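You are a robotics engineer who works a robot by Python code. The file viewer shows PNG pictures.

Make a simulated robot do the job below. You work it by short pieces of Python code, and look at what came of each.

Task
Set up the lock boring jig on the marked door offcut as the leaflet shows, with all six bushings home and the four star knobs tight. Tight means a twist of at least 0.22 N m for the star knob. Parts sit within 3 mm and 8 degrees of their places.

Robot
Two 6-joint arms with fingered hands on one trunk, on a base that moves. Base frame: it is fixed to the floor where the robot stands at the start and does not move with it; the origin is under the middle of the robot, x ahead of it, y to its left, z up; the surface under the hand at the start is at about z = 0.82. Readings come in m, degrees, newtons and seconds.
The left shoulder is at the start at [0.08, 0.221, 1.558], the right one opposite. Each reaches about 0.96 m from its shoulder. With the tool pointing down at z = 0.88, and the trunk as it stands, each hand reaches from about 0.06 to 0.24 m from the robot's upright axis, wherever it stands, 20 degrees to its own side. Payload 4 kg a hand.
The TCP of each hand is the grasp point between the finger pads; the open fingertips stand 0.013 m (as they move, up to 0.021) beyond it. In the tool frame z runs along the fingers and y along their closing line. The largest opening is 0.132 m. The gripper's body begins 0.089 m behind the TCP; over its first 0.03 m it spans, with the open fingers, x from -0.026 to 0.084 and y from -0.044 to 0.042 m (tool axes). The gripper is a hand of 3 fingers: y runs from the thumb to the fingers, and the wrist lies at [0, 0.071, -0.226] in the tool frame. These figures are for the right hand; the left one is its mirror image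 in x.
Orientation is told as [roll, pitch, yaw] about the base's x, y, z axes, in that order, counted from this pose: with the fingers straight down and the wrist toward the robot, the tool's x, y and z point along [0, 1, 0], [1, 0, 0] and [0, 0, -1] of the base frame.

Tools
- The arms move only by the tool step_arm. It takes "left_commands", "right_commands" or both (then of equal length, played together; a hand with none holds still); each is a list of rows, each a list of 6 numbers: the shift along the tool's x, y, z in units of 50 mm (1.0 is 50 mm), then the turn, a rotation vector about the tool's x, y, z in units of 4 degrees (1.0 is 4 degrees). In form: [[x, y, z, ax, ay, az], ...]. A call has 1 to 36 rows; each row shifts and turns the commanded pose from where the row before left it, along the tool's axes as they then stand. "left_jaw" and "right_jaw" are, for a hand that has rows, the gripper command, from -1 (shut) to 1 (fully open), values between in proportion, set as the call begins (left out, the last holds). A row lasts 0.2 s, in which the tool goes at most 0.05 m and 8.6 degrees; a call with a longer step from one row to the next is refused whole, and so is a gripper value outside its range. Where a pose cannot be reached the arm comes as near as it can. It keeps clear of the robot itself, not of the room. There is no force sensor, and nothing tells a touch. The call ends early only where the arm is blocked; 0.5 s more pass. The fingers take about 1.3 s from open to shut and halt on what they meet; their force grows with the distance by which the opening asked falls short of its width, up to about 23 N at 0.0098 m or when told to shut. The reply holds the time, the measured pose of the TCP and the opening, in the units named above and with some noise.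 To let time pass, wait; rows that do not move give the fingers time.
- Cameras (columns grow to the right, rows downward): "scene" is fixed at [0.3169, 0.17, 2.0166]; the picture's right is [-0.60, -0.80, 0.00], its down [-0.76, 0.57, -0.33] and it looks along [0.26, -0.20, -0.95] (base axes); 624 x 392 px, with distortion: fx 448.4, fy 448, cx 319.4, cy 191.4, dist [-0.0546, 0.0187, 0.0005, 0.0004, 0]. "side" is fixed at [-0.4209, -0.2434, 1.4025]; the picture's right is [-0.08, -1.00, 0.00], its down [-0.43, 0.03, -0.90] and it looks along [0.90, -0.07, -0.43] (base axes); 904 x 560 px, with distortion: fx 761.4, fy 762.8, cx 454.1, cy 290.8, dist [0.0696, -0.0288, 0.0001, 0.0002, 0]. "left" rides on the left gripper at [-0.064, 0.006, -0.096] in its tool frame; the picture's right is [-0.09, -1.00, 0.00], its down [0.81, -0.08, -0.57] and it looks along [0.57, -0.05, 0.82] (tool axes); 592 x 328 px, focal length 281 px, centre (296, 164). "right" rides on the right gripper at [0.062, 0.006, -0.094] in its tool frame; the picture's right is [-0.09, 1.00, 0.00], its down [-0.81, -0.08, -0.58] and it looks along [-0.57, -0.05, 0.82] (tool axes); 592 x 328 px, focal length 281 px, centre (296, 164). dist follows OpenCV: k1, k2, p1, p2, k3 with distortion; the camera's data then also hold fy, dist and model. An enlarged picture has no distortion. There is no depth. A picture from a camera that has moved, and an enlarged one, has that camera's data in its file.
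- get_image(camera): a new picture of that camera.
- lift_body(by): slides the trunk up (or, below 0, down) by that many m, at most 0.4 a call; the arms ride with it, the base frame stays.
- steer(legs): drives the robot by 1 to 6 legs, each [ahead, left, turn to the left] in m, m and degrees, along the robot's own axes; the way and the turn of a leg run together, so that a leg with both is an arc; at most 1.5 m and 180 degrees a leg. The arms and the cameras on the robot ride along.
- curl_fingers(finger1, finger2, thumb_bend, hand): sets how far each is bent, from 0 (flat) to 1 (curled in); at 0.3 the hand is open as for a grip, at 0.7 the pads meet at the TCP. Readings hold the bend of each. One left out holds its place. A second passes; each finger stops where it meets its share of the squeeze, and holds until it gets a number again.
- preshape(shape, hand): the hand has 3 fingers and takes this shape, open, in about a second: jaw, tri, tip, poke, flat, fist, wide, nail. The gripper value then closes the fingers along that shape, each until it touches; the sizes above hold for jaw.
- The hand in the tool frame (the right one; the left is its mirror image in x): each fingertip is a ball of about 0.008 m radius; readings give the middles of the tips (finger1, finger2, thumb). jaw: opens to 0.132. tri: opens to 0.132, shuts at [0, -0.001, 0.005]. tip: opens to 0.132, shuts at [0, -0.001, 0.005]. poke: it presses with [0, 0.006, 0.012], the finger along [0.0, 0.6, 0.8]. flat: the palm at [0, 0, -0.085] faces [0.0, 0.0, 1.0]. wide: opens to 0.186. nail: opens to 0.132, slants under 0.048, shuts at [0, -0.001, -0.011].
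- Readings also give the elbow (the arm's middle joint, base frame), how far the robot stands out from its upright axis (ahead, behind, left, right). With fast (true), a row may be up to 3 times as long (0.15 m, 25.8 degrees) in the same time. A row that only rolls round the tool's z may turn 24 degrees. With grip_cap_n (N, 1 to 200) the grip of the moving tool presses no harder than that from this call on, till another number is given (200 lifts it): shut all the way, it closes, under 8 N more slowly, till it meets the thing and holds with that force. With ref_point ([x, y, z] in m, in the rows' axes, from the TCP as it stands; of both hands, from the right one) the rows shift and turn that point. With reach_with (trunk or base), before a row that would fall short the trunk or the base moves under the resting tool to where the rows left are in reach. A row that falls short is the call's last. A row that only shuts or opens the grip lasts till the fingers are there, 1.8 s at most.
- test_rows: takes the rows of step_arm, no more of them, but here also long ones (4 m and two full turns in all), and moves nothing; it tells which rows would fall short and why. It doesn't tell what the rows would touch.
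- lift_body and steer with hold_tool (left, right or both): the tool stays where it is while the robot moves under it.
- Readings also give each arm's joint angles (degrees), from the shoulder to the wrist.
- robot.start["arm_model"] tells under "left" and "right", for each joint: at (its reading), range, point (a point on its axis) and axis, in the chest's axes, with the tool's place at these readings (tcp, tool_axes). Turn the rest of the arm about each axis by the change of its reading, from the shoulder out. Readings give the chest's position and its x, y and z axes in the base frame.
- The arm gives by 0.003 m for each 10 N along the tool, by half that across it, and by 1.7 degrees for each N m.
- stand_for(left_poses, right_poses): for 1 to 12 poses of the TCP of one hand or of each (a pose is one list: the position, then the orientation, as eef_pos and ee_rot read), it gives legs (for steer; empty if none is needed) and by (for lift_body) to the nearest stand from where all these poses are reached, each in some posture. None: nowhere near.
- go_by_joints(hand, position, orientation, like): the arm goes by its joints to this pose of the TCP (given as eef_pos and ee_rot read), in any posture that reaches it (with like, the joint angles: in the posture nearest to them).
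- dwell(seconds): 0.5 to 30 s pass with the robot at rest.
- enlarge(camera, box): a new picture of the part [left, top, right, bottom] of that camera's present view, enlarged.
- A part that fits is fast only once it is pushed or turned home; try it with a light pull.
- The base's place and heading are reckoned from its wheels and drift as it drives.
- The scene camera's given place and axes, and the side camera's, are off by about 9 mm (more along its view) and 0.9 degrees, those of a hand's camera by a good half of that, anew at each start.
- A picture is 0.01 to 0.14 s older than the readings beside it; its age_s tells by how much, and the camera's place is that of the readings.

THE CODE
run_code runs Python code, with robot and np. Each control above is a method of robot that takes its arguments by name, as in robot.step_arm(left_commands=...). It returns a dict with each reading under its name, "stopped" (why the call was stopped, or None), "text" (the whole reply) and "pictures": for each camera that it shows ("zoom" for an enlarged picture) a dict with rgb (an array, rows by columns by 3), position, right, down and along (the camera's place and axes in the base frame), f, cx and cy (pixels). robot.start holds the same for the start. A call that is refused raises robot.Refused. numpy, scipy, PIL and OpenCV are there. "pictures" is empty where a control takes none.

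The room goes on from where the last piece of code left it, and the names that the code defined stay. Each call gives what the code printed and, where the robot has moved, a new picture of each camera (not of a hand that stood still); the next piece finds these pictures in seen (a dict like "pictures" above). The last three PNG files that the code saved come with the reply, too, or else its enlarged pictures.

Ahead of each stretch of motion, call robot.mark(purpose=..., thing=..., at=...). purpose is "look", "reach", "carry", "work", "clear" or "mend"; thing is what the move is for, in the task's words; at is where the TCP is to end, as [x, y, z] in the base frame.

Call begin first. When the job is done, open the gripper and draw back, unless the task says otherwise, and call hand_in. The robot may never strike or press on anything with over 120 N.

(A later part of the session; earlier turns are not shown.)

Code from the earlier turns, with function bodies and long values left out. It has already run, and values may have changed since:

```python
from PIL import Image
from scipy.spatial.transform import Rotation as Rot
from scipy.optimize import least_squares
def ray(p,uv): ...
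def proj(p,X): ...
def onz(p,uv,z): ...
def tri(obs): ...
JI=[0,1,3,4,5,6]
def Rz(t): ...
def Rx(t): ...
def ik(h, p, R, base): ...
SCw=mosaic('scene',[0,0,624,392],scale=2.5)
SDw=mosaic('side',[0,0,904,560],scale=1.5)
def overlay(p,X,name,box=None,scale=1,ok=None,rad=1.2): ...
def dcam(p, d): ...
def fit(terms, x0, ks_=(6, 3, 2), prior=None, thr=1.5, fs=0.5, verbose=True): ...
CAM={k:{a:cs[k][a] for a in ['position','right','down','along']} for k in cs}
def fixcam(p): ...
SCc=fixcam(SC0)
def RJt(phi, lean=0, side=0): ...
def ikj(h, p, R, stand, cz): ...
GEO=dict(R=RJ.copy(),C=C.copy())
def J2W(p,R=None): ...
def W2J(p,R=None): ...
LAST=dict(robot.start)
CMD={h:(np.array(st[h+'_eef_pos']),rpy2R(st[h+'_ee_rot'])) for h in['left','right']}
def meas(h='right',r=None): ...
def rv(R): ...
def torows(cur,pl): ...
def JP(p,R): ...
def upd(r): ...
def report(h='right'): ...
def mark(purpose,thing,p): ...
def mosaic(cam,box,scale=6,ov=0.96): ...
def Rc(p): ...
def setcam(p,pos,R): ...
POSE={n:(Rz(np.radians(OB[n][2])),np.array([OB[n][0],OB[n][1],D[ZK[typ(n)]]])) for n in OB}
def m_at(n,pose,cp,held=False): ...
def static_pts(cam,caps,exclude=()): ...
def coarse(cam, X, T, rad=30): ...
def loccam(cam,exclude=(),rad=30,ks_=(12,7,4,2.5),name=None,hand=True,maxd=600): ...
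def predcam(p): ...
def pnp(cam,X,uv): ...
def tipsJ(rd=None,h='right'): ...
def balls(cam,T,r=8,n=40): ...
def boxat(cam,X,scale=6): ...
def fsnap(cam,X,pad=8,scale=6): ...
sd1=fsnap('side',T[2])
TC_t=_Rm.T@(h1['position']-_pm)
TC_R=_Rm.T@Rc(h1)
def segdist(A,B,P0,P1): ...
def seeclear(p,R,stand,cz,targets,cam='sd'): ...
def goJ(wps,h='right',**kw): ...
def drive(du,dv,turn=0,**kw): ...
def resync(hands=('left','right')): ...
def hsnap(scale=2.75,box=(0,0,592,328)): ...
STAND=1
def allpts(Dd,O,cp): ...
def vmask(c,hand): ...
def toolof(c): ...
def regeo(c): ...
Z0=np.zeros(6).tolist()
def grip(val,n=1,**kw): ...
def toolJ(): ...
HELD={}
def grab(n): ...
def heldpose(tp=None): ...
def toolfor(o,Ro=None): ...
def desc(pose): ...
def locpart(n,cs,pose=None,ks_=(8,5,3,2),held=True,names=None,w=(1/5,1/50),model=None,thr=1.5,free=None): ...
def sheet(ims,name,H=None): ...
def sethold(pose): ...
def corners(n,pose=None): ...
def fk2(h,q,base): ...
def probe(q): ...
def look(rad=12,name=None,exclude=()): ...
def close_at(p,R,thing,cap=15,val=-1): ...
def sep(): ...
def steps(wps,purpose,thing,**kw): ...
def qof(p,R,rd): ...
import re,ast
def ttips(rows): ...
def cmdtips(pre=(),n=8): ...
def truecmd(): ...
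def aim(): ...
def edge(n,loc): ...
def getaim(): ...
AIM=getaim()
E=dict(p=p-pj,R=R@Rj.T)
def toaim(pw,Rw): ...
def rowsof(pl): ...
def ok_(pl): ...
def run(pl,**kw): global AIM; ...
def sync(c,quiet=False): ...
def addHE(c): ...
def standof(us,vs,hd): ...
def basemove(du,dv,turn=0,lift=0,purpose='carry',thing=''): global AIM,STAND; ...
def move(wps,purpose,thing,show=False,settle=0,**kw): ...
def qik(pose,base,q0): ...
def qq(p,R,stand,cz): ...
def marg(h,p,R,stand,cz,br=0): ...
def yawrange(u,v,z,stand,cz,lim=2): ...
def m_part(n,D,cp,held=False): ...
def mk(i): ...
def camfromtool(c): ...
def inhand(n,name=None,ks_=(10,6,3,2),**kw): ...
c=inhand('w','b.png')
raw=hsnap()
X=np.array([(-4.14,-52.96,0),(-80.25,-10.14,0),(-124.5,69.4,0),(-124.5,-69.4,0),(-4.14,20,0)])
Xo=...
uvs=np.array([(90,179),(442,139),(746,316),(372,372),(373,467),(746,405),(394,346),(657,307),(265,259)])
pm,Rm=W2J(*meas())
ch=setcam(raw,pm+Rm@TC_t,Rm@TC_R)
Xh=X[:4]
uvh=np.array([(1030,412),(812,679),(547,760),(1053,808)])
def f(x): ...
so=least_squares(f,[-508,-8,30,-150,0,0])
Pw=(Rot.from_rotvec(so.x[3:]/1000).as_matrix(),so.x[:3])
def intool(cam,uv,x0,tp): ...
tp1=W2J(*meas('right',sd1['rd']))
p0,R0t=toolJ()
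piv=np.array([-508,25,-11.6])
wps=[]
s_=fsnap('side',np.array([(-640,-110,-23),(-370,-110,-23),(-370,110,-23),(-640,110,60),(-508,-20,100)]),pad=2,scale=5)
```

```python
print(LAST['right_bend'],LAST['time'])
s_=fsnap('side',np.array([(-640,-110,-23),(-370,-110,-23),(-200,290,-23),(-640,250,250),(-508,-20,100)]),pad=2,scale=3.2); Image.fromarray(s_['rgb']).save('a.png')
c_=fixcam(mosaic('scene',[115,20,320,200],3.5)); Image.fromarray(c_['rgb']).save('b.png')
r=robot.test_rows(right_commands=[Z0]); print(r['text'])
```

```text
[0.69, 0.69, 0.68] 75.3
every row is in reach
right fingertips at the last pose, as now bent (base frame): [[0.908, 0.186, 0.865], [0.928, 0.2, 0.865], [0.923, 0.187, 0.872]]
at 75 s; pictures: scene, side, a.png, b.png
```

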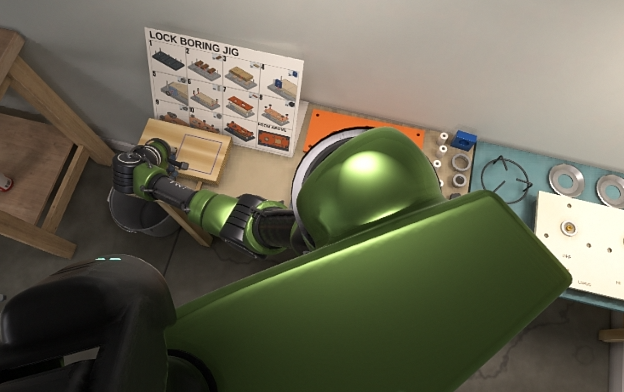

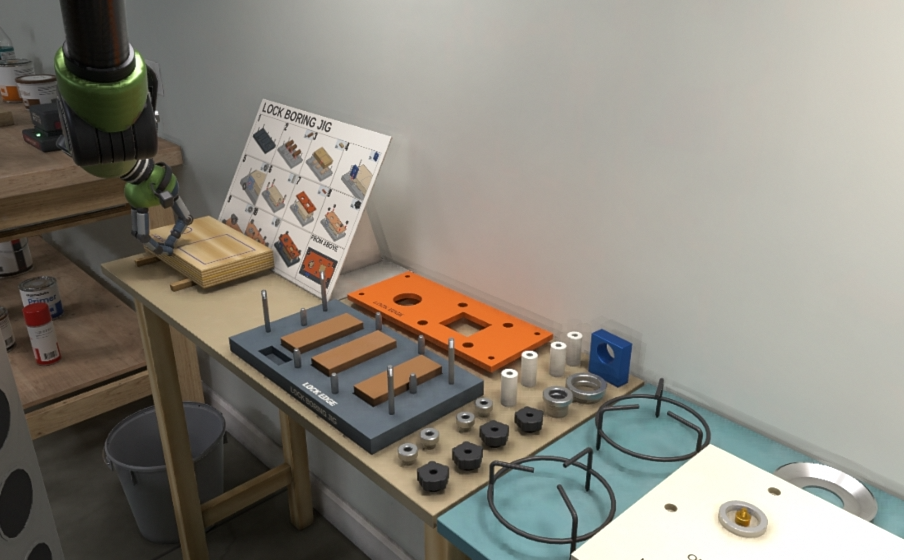

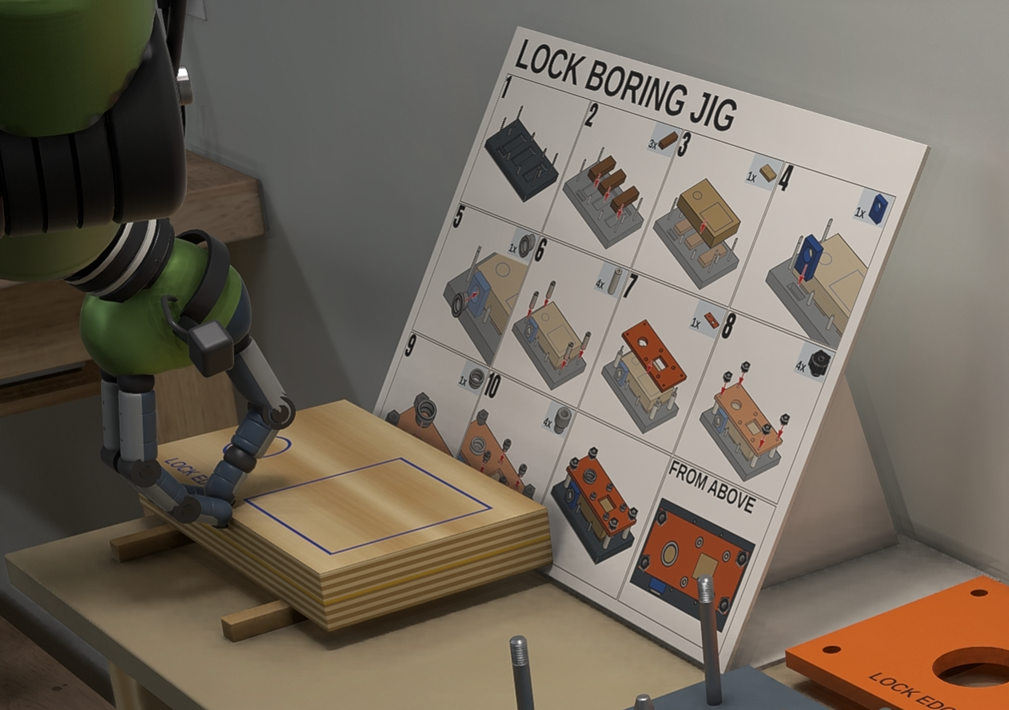

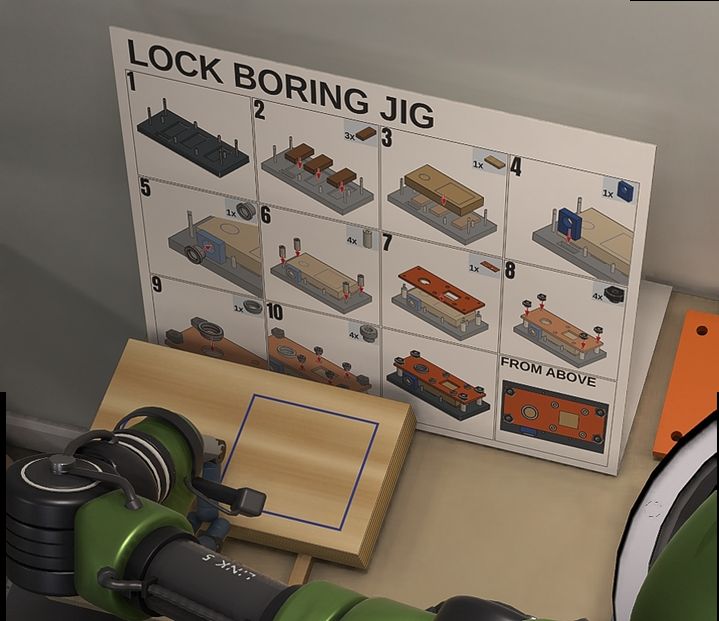

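```python
scw0=fixcam(SCw); sdw0=fixcam(SDw)
print('leaflet top R',tri([(scw0,(780,170)),(sdw0,(565,201))])[0],'->',tri([(c_,(656,145)),(s_,(927,146))])[0])
zt_=tri([(c_,(110,27)),(s_,(518,27))])[0]; print('top L',onz(scw0,(367,100),zt_[2]),'->',zt_)
print('bottom R',onz(SCc,(1104,396),-23.3),'->',onz(c_,(617,474),-23.3))
Xo=np.array([(-124.5,69.4,0),(124.5,69.4,0),(124.5,-69.4,0),(125,-70,-35),(125,70,-35),(104.4,-53,0),(104.4,45.4,0),(-4.14,45.4,0)]); uvs=np.array([(344,400),(545,505),(320,573),(329,632),(552,565),(331,553),(491,508),(401,458)])
Xc=np.array([(-124.5,69.4,0),(124.5,69.4,0),(124.5,-69.4,0),(104.4,-53,0),(104.4,45.4,0),(-4.14,45.4,0)]); uvc=np.array([(129,339),(412,404),(359,555),(340,529),(378,424),(254,395)])
def f(x):
    R=Rot.from_rotvec(x[3:]/1000).as_matrix(); return np.r_[(proj(s_,Xo@R.T+x[:3])-uvs).ravel(),(proj(c_,Xc@R.T+x[:3])-uvc).ravel()]
so=least_squares(f,[-508,30,25,0,0,0]); print(so.fun.round(1))
Pw=(Rot.from_rotvec(so.x[3:]/1000).as_matrix(),so.x[:3]); 
raw=hsnap(); pm,Rm=W2J(*meas()); ch=setcam(raw,pm+Rm@TC_t,Rm@TC_R)
POSE['w']=locpart('w',[s_,c_],Pw,held=False,ks_=(3,2)); print(corners('w').round(0)); print(tipsJ())
print('battens',onz(s_,[(121,561),(111,556),(233,641),(222,635)],-23.3))
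Image.fromarray(raw['rgb']).save('a.png')
```

```text
leaflet top R [-211.8206  245.8881  240.9981] -> [-205.342   252.7473  241.0441]
top L [-629.8504  226.4299  240.7114] -> [-624.2093  255.4045  240.7114]
bottom R [-211.403    97.0938  -23.3   ] -> [-206.8048  105.3464  -23.3   ]
[-0.  -0.3  1.4  2.  -0.2 -0.6 -0.9 -0.1  1.8 -2.  -0.1  0.5  0.3 -0.1 -0.9  0.1  0.2  0.2 -1.8  0.2 -1.1 -0.6  0.6  1.5  0.4  0.   0.5  0.2]
Traceback (most recent call last):
  File "code75", line 13, in <module>
    POSE['w']=locpart('w',[s_,c_],Pw,held=False,ks_=(3,2)); print(corners('w').round(0)); print(tipsJ())
              ~~~~~~~^^^^^^^^^^^^^^^^^^^^^^^^^^^^^^^^^^^^^
  File "code35", line 17, in locpart
    caps=handcaps(c['rd'],toolJ(),arm=not hand); caps=[(a,b,r*0.9) for a,b,r in caps]
                  ~^^^^^^
KeyError: 'rd'
at 75 s; pictures: 643_zoom.png, 644_zoom.png, 645_zoom.png
```

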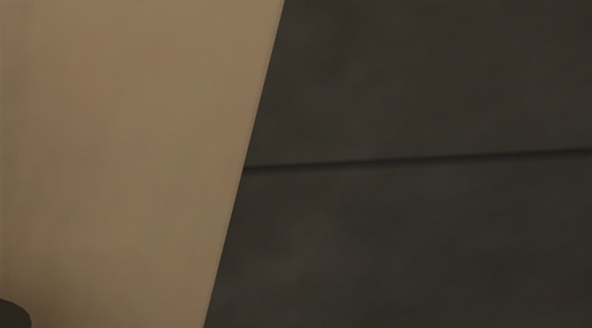

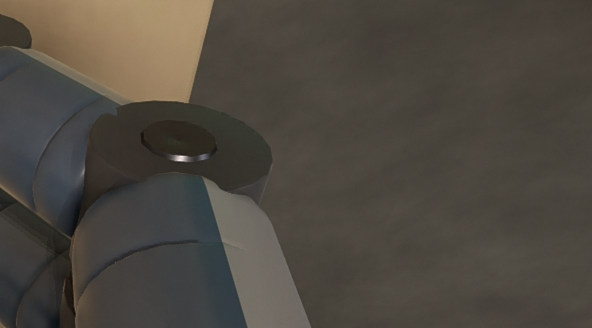

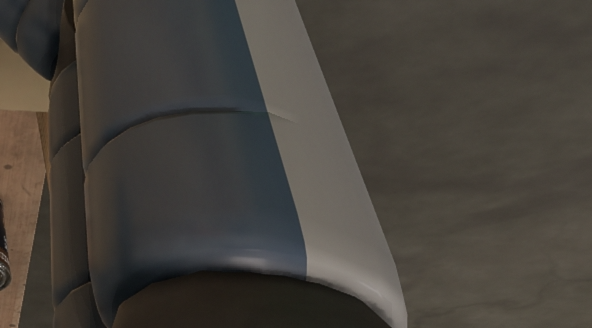

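```python
c_['rd']=dict(LAST)
POSE['w']=locpart('w',[s_,c_],Pw,held=False,ks_=(3,2)); print(corners('w').round(0)); print(tipsJ())
print('battens',onz(s_,[(121,561),(111,556),(233,641),(222,635)],-23.3))
Image.fromarray(raw['rgb']).save('a.png')
```

```text
w at [-508.96   37.83   23.04] tilt/yaw(deg about u,v,z) [ 0.01 -0.05 -0.53] ['102/103 med 0.05', '84/84 med 0.11'] sd [0.08 0.07 0.07 0.74 0.42 0.67]
[[-384.  106.   23.]
 [-384.  106.  -12.]
 [-385.  -33.   23.]
 [-385.  -33.  -12.]
 [-633.  108.   23.]
 [-633.  108.  -12.]
 [-634.  -30.   23.]
 [-634.  -30.  -12.]]
[[-497.2413  -43.2071   26.291 ]
 [-520.9469  -43.6053   24.6093]
 [-509.2272  -30.7438   34.2285]]
battens [[-585.3178  -65.8378  -23.3   ]
 [-596.7134  -67.1079  -23.3   ]
 [-434.3461  -66.3581  -23.3   ]
 [-445.931   -67.3758  -23.3   ]]
at 75 s; pictures: a.png
```

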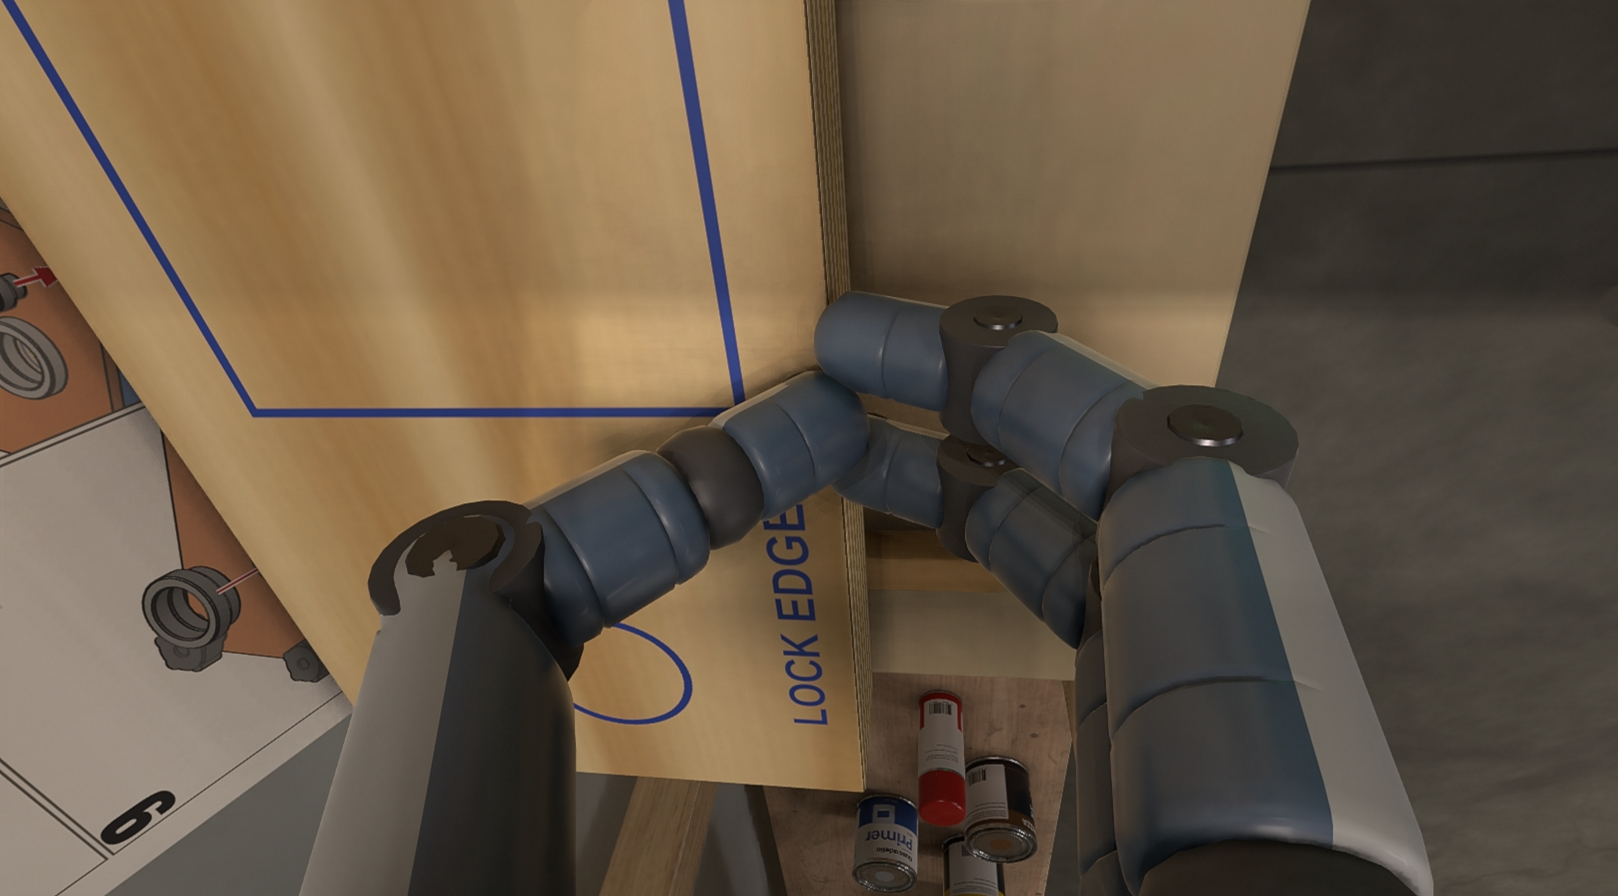

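```python
def ttipsH(h,rows):
    t=robot.test_rows(**{h+'_commands':rows})['text']; m=re.search(h+r' fingertips at the last pose.*?: (\[\[.*?\]\])',t); return np.array(ast.literal_eval(m.group(1)))
def getaimH(h):
    ax=[]
    for i in range(3):
        e=np.zeros(6); e[i]=20; ax.append((ttipsH(h,[e.tolist()]).mean(0)-ttipsH(h,[(-e).tolist()]).mean(0))/2.0)
    R=np.array(ax).T; u_,_,vt=np.linalg.svd(R); R=u_@vt; acc=[]; n=8
    for k in range(n):
        d=np.ones(3)*(k+0.5-n/2)/n*0.001; acc.append(ttipsH(h,[[*map(float,R.T@d/0.05),0,0,0]])-d)
    return np.mean(acc,0).mean(0)-R@np.array(LAST[h+'_fingertips']).mean(0),R
AIML=getaimH('left'); print(W2J(AIML[0]),W2J(meas('left')[0]))
_p,_R=W2J(*meas('left',robot.start)); TCL_t=_R.T@(CAM['lh']['position']-_p); TCL_R=_R.T@Rc(CAM['lh']); print(TCL_t)
def standnow():
    c=W2J(LAST['chest position']); x=GEO['R'].T@np.array(LAST['chest axes'][0]); x=GEO['R'].T@np.array(LAST['chest axes'])[:,0]; return (c[0],c[1],np.degrees(np.arctan2(-x[0],x[1])))
S0=standnow(); print(S0,LAST['chest axes'],LAST['robot x, y, heading'])
SB=standof(220,-330,20); SP=(SB[0]-509,SB[1]+30,20); print(SB,SP)
LEAN=15; TIP=np.array([0,58,7.5])
def endpose(h,o,Ro,gap,depth=11):
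    # tool pose with the two fingertips' middles 'gap' mm off the end face of an offcut at (o,Ro)
    g=1 if h=='right' else -1; R=Ro@RJt(-90*g,0,LEAN*g); ball=o+Ro@np.array([g*(125+gap),0,-depth]); return ball-R@TIP,R
Ro,oo=POSE['w']
for h_ in('right','left'):
    for z in(0,100):
        p,R=endpose(h_,oo+[0,0,z],Ro,20); S=ikj(h_,p,R,SP,1.511); print(h_,p.round(0),S[0][0].round(0),round(S[0][1]),'thumb',(p+R@[0,-58,7]).round(0),'cam',(p+R@[68*(1 if h_=='right' else -1),5,-108]).round(0))
```

```text
[-839.7601 -486.9281   96.2368] [-842.5385 -487.1406   93.963 ]
[-65.5589  10.2781 -91.3489]
(np.float64(-86.56847223144689), np.float64(-469.50540014814743), np.float64(51.39026088103659)) [[1.0, -0.0062, -0.002], [0.0062, 1.0, -0.0022], [0.002, 0.0022, 1.0]] [0.315, 0.2644, -0.4]
(np.float64(38.42406774206276), np.float64(-477.2849986409376), 20) (np.float64(-470.5759322579372), np.float64(-447.2849986409376), 20)
right [-418.   37.   34.] [ 20.  -6.  93.  55. -87.  88.] 28 thumb [-476.   38.   43.] cam [-385.  105.  137.]
right [-418.   37.  134.] [ 20.  -7. 110.  56. -97. 102.] 18 thumb [-476.   38.  143.] cam [-385.  105.  237.]
left [-600.   39.   34.] [-17.  19.  62.  55. -87.  81.] 28 thumb [-542.   38.   43.] cam [-632.  107.  137.]
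left [-600.   39.  134.] [-17.  17.  81.  56. -97.  95.] 18 thumb [-542.   38.  143.] cam [-632.  107.  237.]
at 75 s; pictures: scene, side
```

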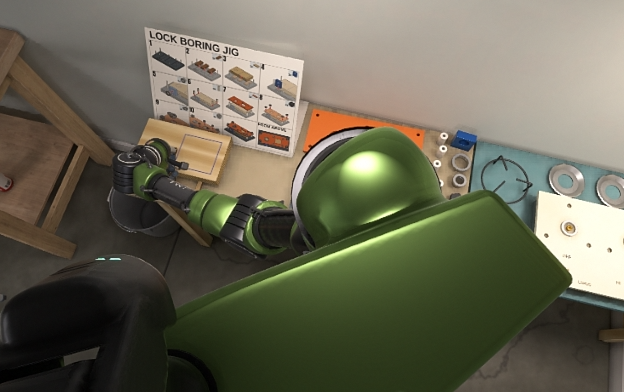

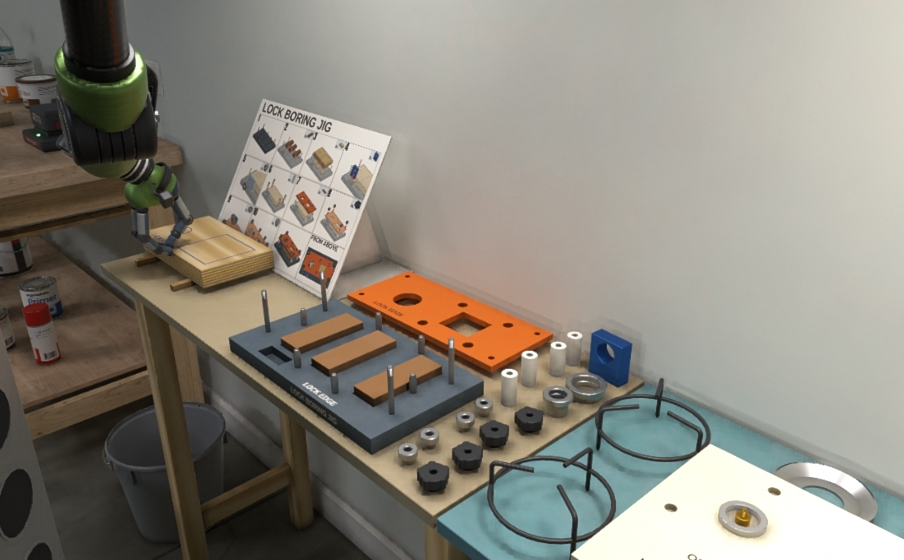

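```python
def standnow():
    c=W2J(LAST['chest position']); x=GEO['R'].T@np.array(LAST['chest axes'])[0]; return (c[0],c[1],np.degrees(np.arctan2(-x[0],x[1])))
def basepose(r=None):
    r=r or LAST; c=r['chest position']; x=r['chest axes'][0]; return [c[0],c[1],np.degrees(np.arctan2(x[1],x[0])),c[2]]
S0=standnow(); LEAN=18; TIP=np.array([0,48,7.5])
def restand(p,R,Sa,Sb):
    # the pose at stand Sb that has the same arm posture as (p,R) at stand Sa
    Rr=Rz(np.radians(Sb[2]-Sa[2])); return Rr@(p-[Sa[0],Sa[1],0])+[Sb[0],Sb[1],0],Rr@R
def jpath(h,qs,n,base=None,ease=2.0):
    base=base or basepose(); qs=np.array(qs,float); L=np.r_[0,np.cumsum(np.abs(np.diff(qs,axis=0)).max(1))]
    s_=np.linspace(0,L[-1],400); Q=np.stack([np.interp(s_,L,qs[:,i]) for i in range(6)],1); k=25
    if len(qs)>2:
        B=np.concatenate([2*Q[0]-Q[k:0:-1],Q,2*Q[-1]-Q[-2:-k-2:-1]]); Q=np.stack([np.convolve(B[:,i],np.ones(2*k+1)/(2*k+1),'valid') for i in range(6)],1)
    Ps=[fk2(h,q,base)[:2] for q in Q]; ds=[max(np.linalg.norm(b[0]-a[0])/0.045,np.degrees(np.linalg.norm(rv(a[1].T@b[1])))/7.8) for a,b in zip(Ps[:-1],Ps[1:])]
    S=np.r_[0,np.cumsum(ds)]; n=n or int(np.ceil(S[-1]+ease)); t=np.arange(n)+0.5; v=np.minimum(1,np.minimum(t,n-t)/ease); si=np.cumsum(v)/v.sum()*S[-1]
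    Qn=np.stack([np.interp(si,S,Q[:,i]) for i in range(6)],1); return [fk2(h,q,base)[:2] for q in Qn],Qn,S[-1]
def qnow(h,pose): return min(ik(h,*pose,basepose()),key=lambda a:np.abs(a[0]-np.array(LAST[h+'_joint angles'])[JI]).sum())[0]
tg={h_:restand(*endpose(h_,oo+[0,0,95],Ro,22),SP,S0) for h_ in('right','left')}; print({k:v[0].round(0) for k,v in tg.items()})
qg={h_:ik(h_,*JP(*tg[h_]),basepose())[0][0] for h_ in tg}
pa,Ra=W2J(*AIM); qa=qnow('right',AIM); qb=ik('right',*JP(pa+[5,-18,70],Ra),basepose())[0][0]
qm=(qb+qg['right'])/2+[0,-6,14,0,-4,0]
plR,QR,LR=jpath('right',[qa,qb,qm,qg['right']],None); n=len(plR)
ql=qnow('left',AIML); plL,QL,LL=jpath('left',[ql,qg['left']],n); print(n,LR,LL)
def tipsof(h,pose,y=48):
    p,R=W2J(*pose); return p+np.array([[12,y,7],[-12,y,7],[0,-y,7],[84*(1 if h=='right' else -1),0,-100],[0,70,-226]])@R.T
for a,b,q,q2 in list(zip(plR,plL,QR,QL))[::2]:
    A,B=tipsof('right',a),tipsof('left',b); print(W2J(a[0]).round(0),'minz %.0f maxv %.0f leaflet gap %.0f'%(A[:,2].min(),A[:,1].max(),(105+0.56*(A[:,2]+23)-A[:,1]).min()),q.round(0),'| L',W2J(b[0]).round(0),'minz %.0f'%B[:,2].min(),'apart %.0f'%np.linalg.norm(A[:,None]-B[None],axis=2).min())
rR,rL=torows(AIM,plR),torows(AIML,plL); print(np.linalg.norm(np.array(rR)[:,:3],axis=1).max(),np.linalg.norm(np.array(rR)[:,3:],axis=1).max(),np.linalg.norm(np.array(rL)[:,:3],axis=1).max())
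print(robot.test_rows(right_commands=rR,left_commands=rL)['text'])
```

```text
{'right': array([-277.,  -20.,  129.]), 'left': array([-457., -124.,  129.])}
37 34.327631479754935 12.668187461012513
[-507.  -30.   35.] minz 22 maxv 19 leaflet gap 119 [-26.  23.  58. -48. -74. -92.] | L [-839. -483.   96.] minz 89 apart 458
[-503.  -43.   86.] minz 74 maxv 5 leaflet gap 159 [-26.  19.  74. -43. -83. -93.] | L [-834. -455.   93.] minz 86 apart 439
[-504.  -42.   89.] minz 80 maxv 4 leaflet gap 158 [-23.  17.  79. -37. -85. -83.] | L [-825. -424.   90.] minz 83 apart 408
[-504.  -35.   92.] minz 76 maxv 6 leaflet gap 155 [-20.  14.  82. -31. -87. -72.] | L [-814. -393.   88.] minz 81 apart 383
[-501.  -26.   99.] minz 76 maxv 8 leaflet gap 152 [-17.  12.  85. -26. -88. -61.] | L [-801. -364.   87.] minz 79 apart 360
[-496.  -14.  108.] minz 79 maxv 12 leaflet gap 150 [-14.  10.  89. -20. -89. -50.] | L [-785. -335.   86.] minz 79 apart 343
[-487.   -1.  118.] minz 84 maxv 15 leaflet gap 150 [-12.   8.  93. -14. -91. -39.] | L [-767. -308.   86.] minz 78 apart 333
[-473.   13.  129.] minz 90 maxv 22 leaflet gap 150 [ -9.   6.  96.  -8. -92. -27.] | L [-747. -282.   87.] minz 78 apart 330
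[-455.   26.  139.] minz 98 maxv 47 leaflet gap 152 [ -6.   4. 100.  -2. -93. -16.] | L [-726. -258.   88.] minz 78 apart 332
[-434.   37.  145.] minz 104 maxv 68 leaflet gap 149 [ -3.   1. 103.   4. -94.  -4.] | L [-702. -235.   89.] minz 79 apart 315
[-413.   47.  146.] minz 106 maxv 86 leaflet gap 129 [  0.   0. 105.  11. -95.   8.] | L [-677. -214.   92.] minz 80 apart 299
[-392.   54.  140.] minz 104 maxv 99 leaflet gap 110 [  3.  -1. 105.  17. -96.  19.] | L [-651. -195.   95.] minz 82 apart 285
[-370.   57.  132.] minz 102 maxv 104 leaflet gap 97 [  6.  -2. 106.  23. -96.  31.] | L [-623. -179.   98.] minz 84 apart 271
[-348.   54.  125.] minz 101 maxv 100 leaflet gap 92 [  9.  -3. 106.  30. -96.  43.] | L [-595. -164.  102.] minz 87 apart 246
[-328.   45.  119.] minz 103 maxv 94 leaflet gap 96 [ 12.  -4. 107.  36. -97.  55.] | L [-565. -151.  107.] minz 90 apart 218
[-310.   31.  116.] minz 107 maxv 79 leaflet gap 104 [ 16.  -4. 107.  42. -97.  67.] | L [-535. -141.  113.] minz 94 apart 189
[-295.   13.  117.] minz 102 maxv 60 leaflet gap 122 [ 19.  -5. 107.  49. -98.  79.] | L [-504. -132.  119.] minz 99 apart 159
[-283.   -8.  124.] minz 104 maxv 67 leaflet gap 149 [ 22.  -6. 108.  56. -98.  92.] | L [-472. -126.  125.] minz 104 apart 127
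[-277.  -20.  129.] minz 108 maxv 68 leaflet gap 166 [ 23.  -7. 108.  59. -98.  98.] | L [-457. -124.  129.] minz 107 apart 112
0.6613536211422613 1.9125008003333737 0.32572831503055466
Traceback (most recent call last):
  File "code78", line 30, in <module>
    print(robot.test_rows(right_commands=rR,left_commands=rL)['text'])
          ~~~~~~~~~~~~~~~^^^^^^^^^^^^^^^^^^^^^^^^^^^^^^^^^^^^
Refused: the rows must be a list of 1 to 36 entries
at 75 s; pictures: none, as the robot has not moved
```

```python
plR,QR,LR=jpath('right',[qa,qb,qm,qg['right']],36,ease=1.5); plL,QL,LL=jpath('left',[ql,qg['left']],36,ease=6)
def run2(aR,aL,purpose,thing,**kw):
    # aR, aL: aim poses (world) of both hands, row by row
    global AIM,AIML
    rR,rL=torows(AIM,aR),torows(AIML,aL); t=robot.test_rows(right_commands=rR,left_commands=rL)['text']
    if 'every row' not in t: print(t); raise RuntimeError('out of reach')
    mark(purpose,thing,aR[-1][0]); r=robot.step_arm(right_commands=rR,left_commands=rL,**kw); upd(r); AIM,AIML=aR[-1],aL[-1]
    if r['stopped'] or 'out of reach' in r['text']: print(r['text']); AIM=getaimH('right'); AIML=getaimH('left')
    p,R=W2J(*AIM); CMD['right']=JP(p+E['p'],E['R']@R); CMD['left']=AIML; report('right'); report('left'); return r
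r=run2(plR,plL,'mend','door offcut',left_jaw=2*80/132-1)
```

```text
t=84.1 right jig [-276.3  -21.4  129.4] err(jig mm) [ 2.7 -2.9  1. ] rot err [-0.12  0.03  0.15] w 0.0 tips [[12.2, 2.4, 4.3], [-12.1, 2.0, 2.5], [0.2, -0.9, 0.3]] q [ 23.   -7.6 109.2  58.7 -98.2  98.3] chest 1.5119 stopped None
t=84.1 left jig [-457.4 -124.5  129.2] err(jig mm) [-0.6 -0.5  0.2] rot err [0.08 0.22 0.05] w 0.082 tips [[-11.3, 48.7, 5.9], [12.5, 47.9, 5.4], [0.6, -49.8, 5.0]] q [-14.3  16.6  80.1  58.4 -98.5  92.3] chest 1.5119 stopped None
at 84 s; pictures: scene, right, left, side
```

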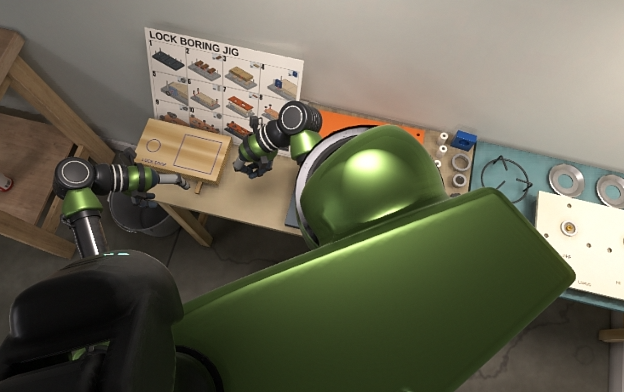

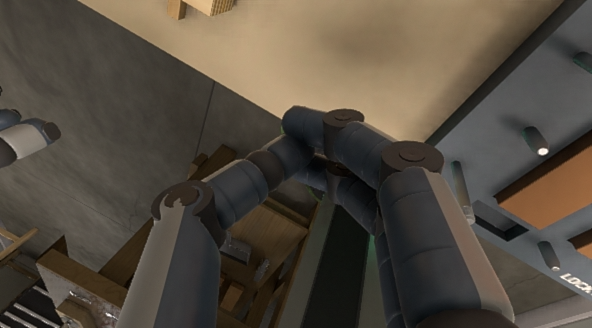

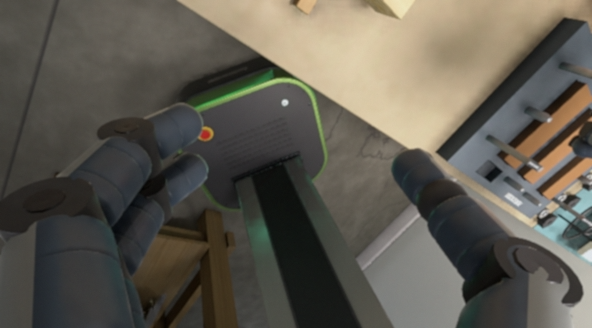

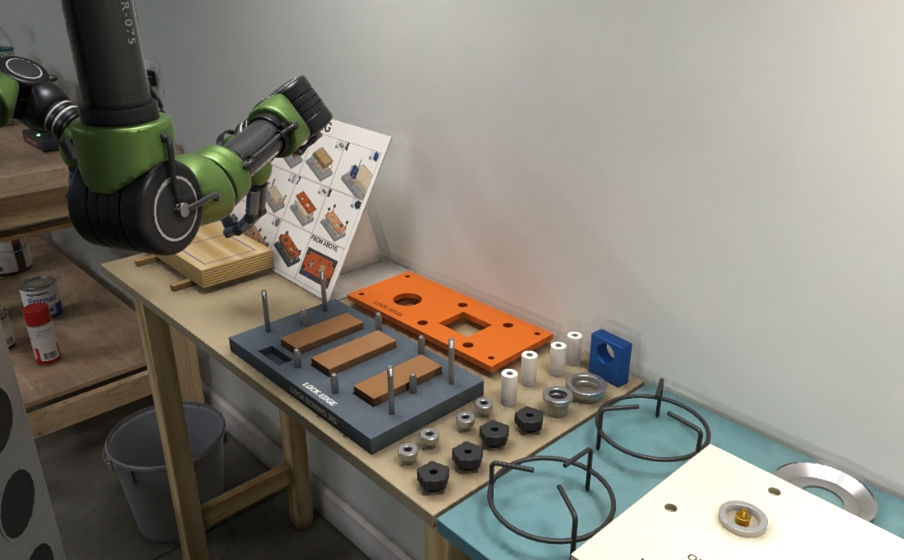

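```python
def driveto(Sb,purpose,thing,at):
    global AIM,AIML,STAND
    Sa=standnow(); th=np.radians(Sb[2]-Sa[2]); d=Rz(-np.radians(Sa[2]+90))@np.array([Sb[0]-Sa[0],Sb[1]-Sa[1],0])/1000
    if abs(th)>1e-3: d=Rz(-th/2)@d*(th/2)/np.sin(th/2)
    mark(purpose,thing,J2W(at)); r=robot.steer(legs=[[float(d[0]),float(d[1]),float(np.degrees(th))]]); upd(r); STAND+=1
    print('leg',d[:2],np.degrees(th),'stopped',r['stopped'],'stand',np.round(standnow(),1),'wanted',np.round(Sb,1))
    AIM=getaimH('right'); AIML=getaimH('left'); p,R=W2J(*AIM); CMD['right']=JP(p+E['p'],E['R']@R); CMD['left']=AIML; report('right'); report('left')
driveto(SP,'reach','door offcut',endpose('right',oo+[0,0,95],Ro,22)[0])
```

```text
leg [0.2426 0.3086] -30.674072964179803 stopped None stand [-475.3 -448.5   18.4] wanted [-470.6 -447.3   20. ]
t=87.4 right jig [-401.1   31.7  128.6] err(jig mm) [ 1.9 -1.2  0. ] rot err [-0.24  0.2  -0.05] w 0.0 tips [[12.2, 2.4, 4.3], [-12.1, 2.0, 2.5], [0.2, -0.9, 0.3]] q [ 23.   -7.6 109.2  58.7 -98.2  98.3] chest 1.5118 stopped None
t=87.4 left jig [-606.6   40.2  130.3] err(jig mm) [ 1.  -0.6  1.5] rot err [ 0.07 -0.01 -0.05] w 0.082 tips [[-11.3, 48.7, 5.9], [12.5, 47.9, 5.4], [0.6, -49.8, 5.0]] q [-14.4  16.6  80.1  58.4 -98.5  92.4] chest 1.5118 stopped None
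at 87 s; pictures: scene, right, left, side
```

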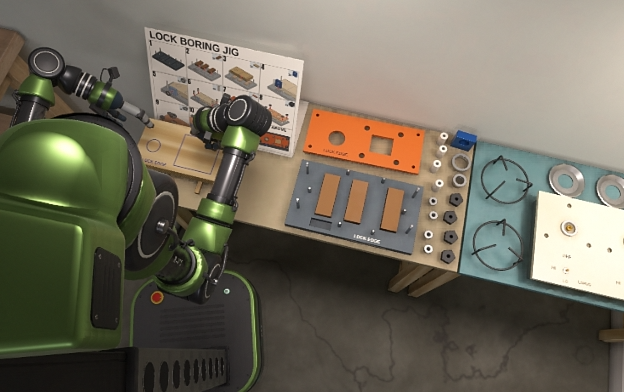

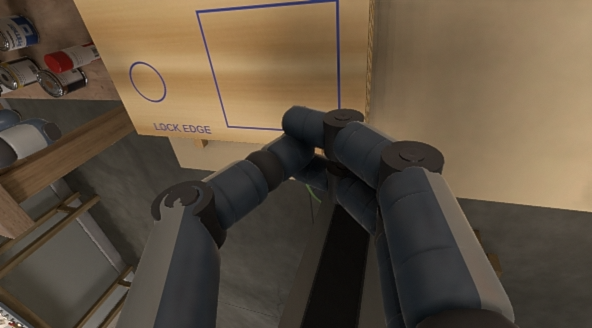

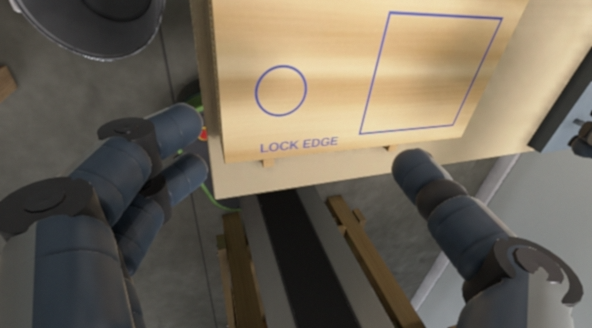

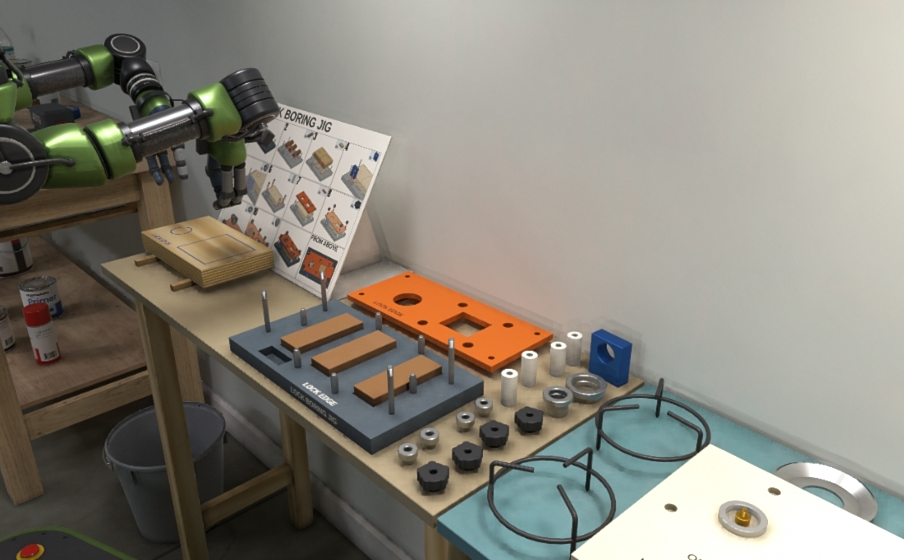

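```python
s_=fsnap('side',np.r_[corners('w'),tipsJ(),tipsJ(h='left')],pad=6,scale=5)
POSE['w']=locpart('w',[s_],held=False,ks_=(4,2),w=(0.3,0.3,10,10,10,0.02)); Ro,oo=POSE['w']
h=look(rad=20,name='b.png')
def lsnap():
    p=mosaic('left',[0,0,592,328],2.75,ov=0.92); pm,Rm=W2J(*meas('left')); q=setcam(p,pm+Rm@TCL_t,Rm@TCL_R); q['rd']=dict(LAST); return q
def loc_on(c,X,T,rad=20,ks_=(10,6,3,2),name=None):
    uv=proj(c,X); H,W=c['rgb'].shape[:2]; v=(uv>0).all(1)&(uv<[W,H]).all(1); X,T=X[v],T[v]; R=Rc(c)
    if rad: dx,dy=coarse(c,X,T,rad); d=np.median((X-c['position'])@c['along']); c=setcam(c,c['position']-R@np.array([dx,dy,0])*d/c['f'],R)
    x,sol,M=fit([(c,lambda x:(dcam(c,x),(X,T)))],np.zeros(6),ks_,prior=lambda x:x/30,verbose=False); c2=dcam(c,x); m,n,ok=M[0]; e=np.abs(((proj(c2,X)-m)*n).sum(1))
    print('n',len(X),'inl',int((ok&(e<1)).sum()))
    if name: overlay(c2,X,name,None,1,ok&(e<1))
    return c2
l0=lsnap(); l1=loc_on(l0,*m_at('w',POSE['w'],l0['position']),name='c.png')
RL=Rc(l1)@TCL_R.T; pL=l1['position']-RL@TCL_t; pa,Ra=W2J(*AIML); print('left tool',pL,'minus aim',pL-pa,np.degrees(rv(RL@Ra.T)))
p,R=toolJ(); TT=np.r_[p+np.array(LAST['right_fingertips'])*1000@R.T,pL+np.array(LAST['left_fingertips'])*1000@RL.T]; overlay(s_,balls(s_,TT),'a.png',None,1.5);
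```

```text
w at [-509.08   37.76   22.98] tilt/yaw(deg about u,v,z) [ 0.01 -0.05 -0.53] ['141/142 med 0.06'] sd [0.29 0.13 0.12 0.11 0.1  0.42]
loccam n 194 inl 192 med 0.15 sd [0.12 0.2  0.2  0.92 0.63 0.35]
tool (vision) [-403.77   33.    128.99] y-heading -91.19 z [-0.3073  0.0089 -0.9516] E [-2.35  1.41 -0.27] [0.02 0.08 0.72]
n 243 inl 238
left tool [-610.1011   41.9737  129.6958] minus aim [-2.5076  1.1377  0.9176] [-0.2482 -0.122   0.7371]
at 87 s; pictures: b.png, c.png, a.png
```

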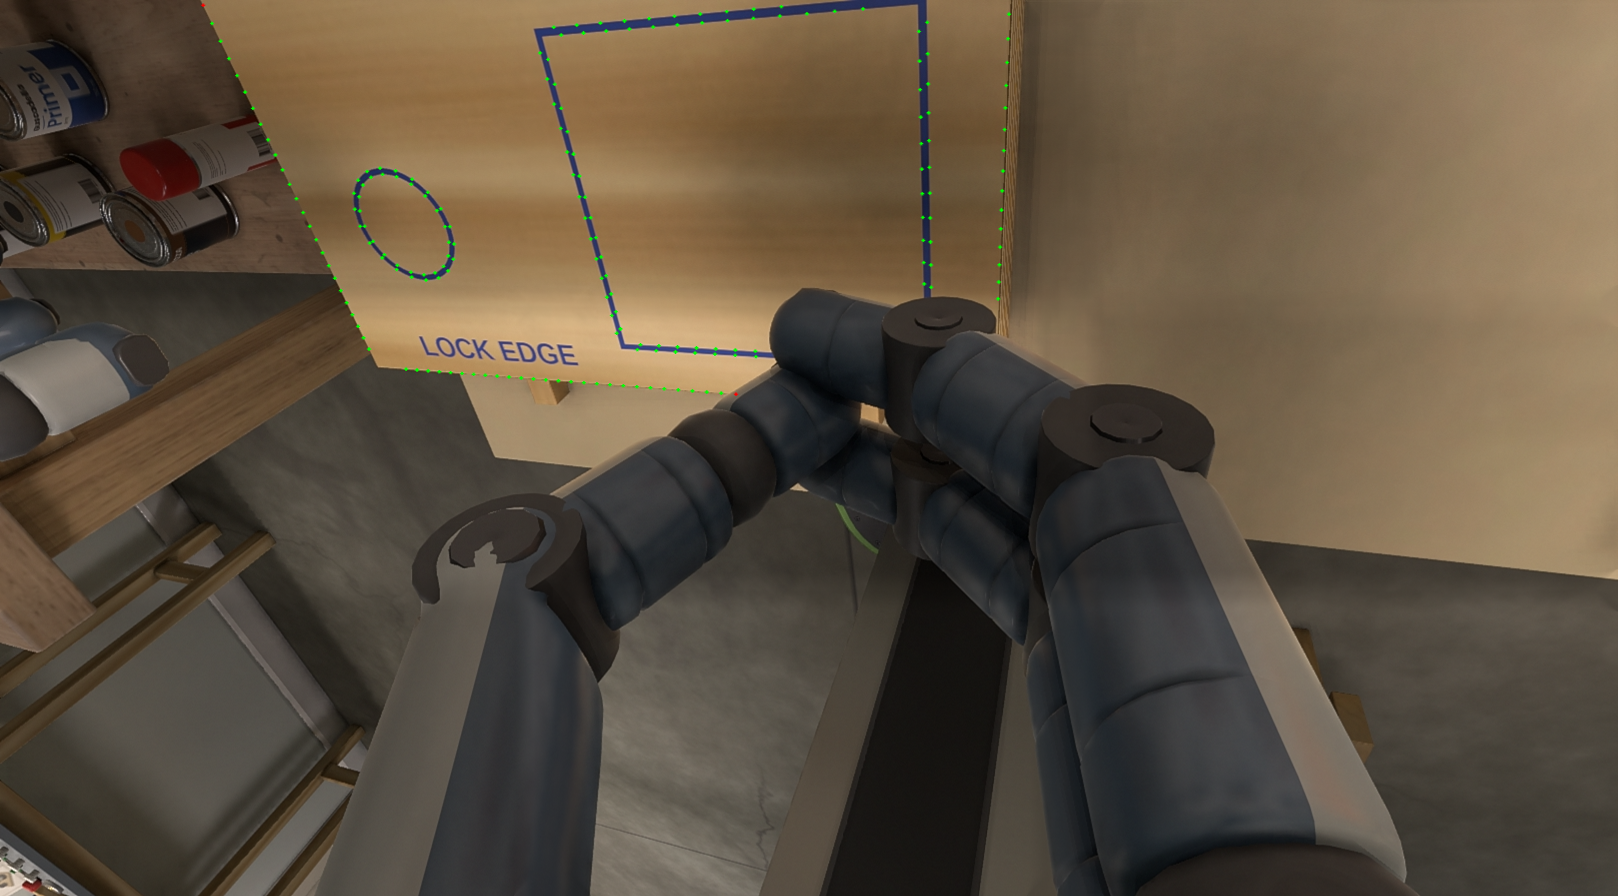

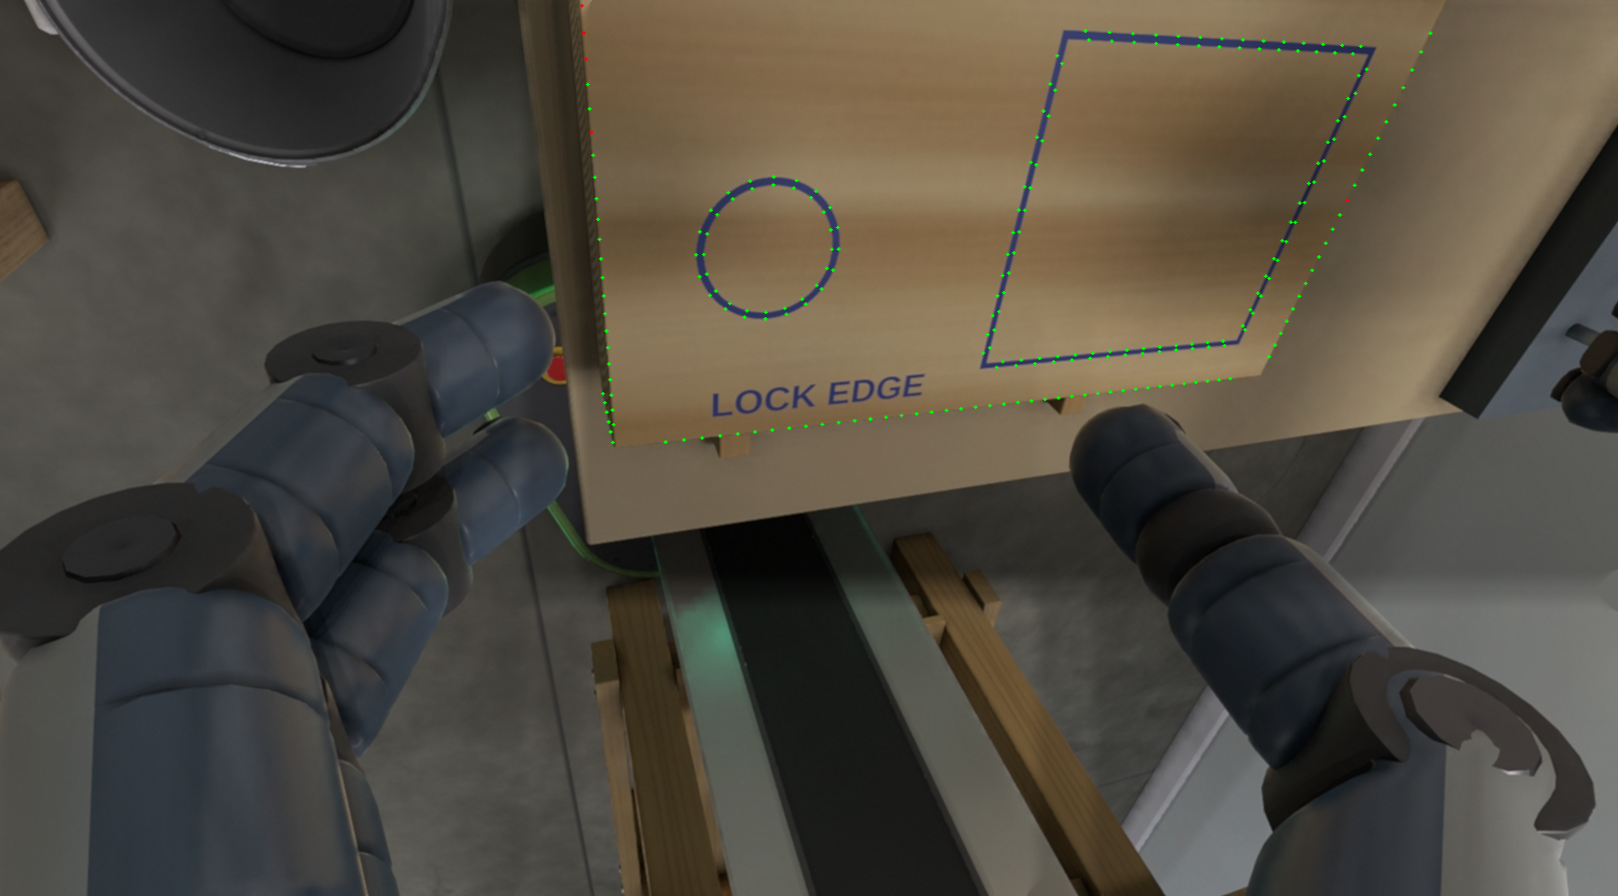

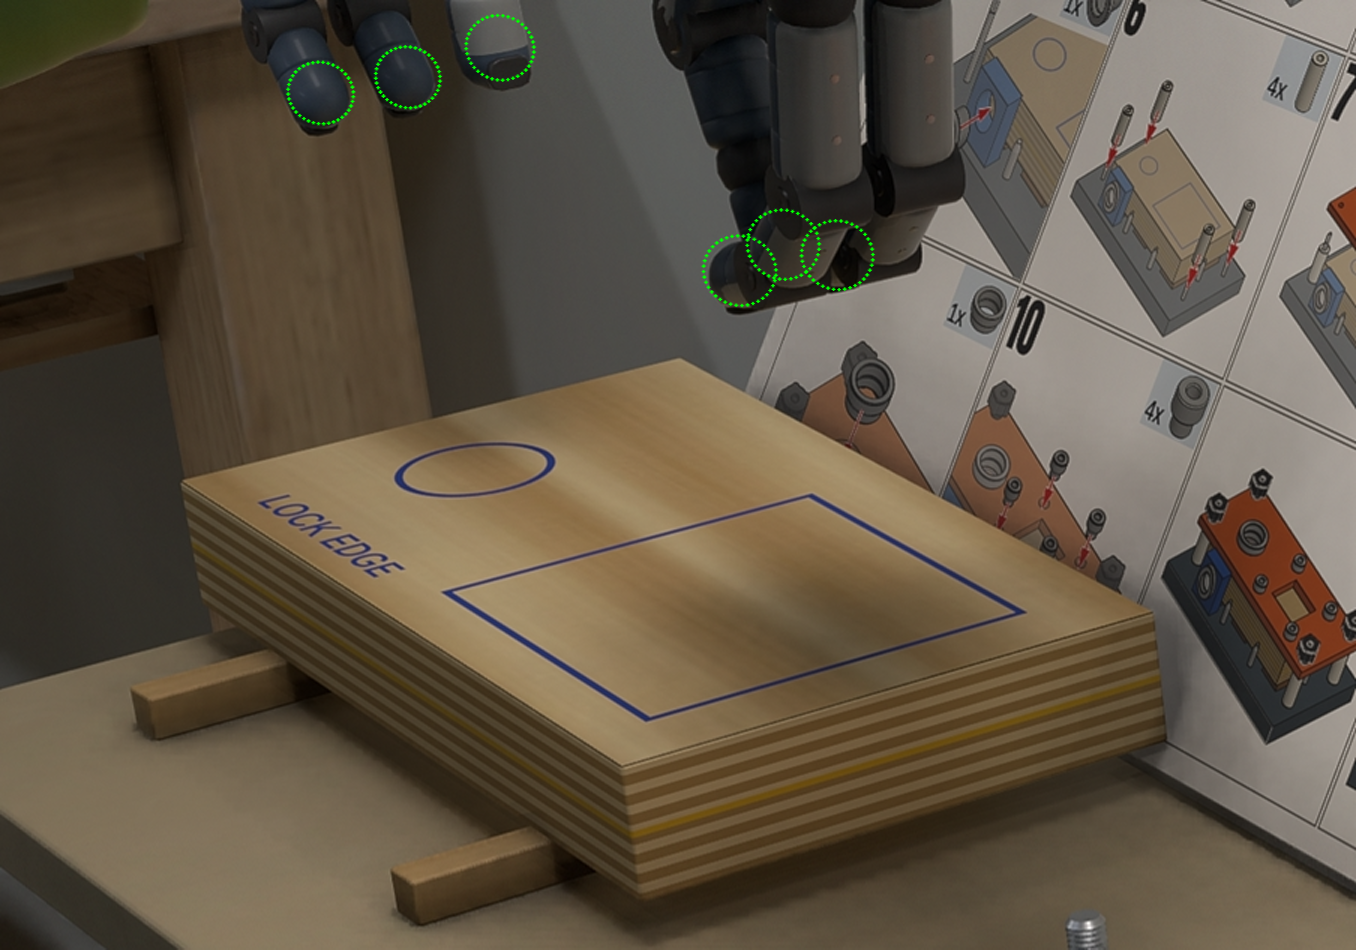

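```python
names=[k for k,v in globals().items() if callable(v) and getattr(v,'__module__',None) in (None,'__main__',__name__) ]
from PIL import Image
for c in ['scene','side']:
    r=robot.get_image(camera=c); Image.fromarray(r['pictures'][c]['rgb']).save(f'now_{c}.png')
a=robot.get_image(camera='left')['pictures']['left']['rgb']; b=robot.get_image(camera='right')['pictures']['right']['rgb']
Image.fromarray(np.hstack([a,b])).save('now_h.png')
```

```text
at 87 s; pictures: now_scene.png, now_side.png, now_h.png
```

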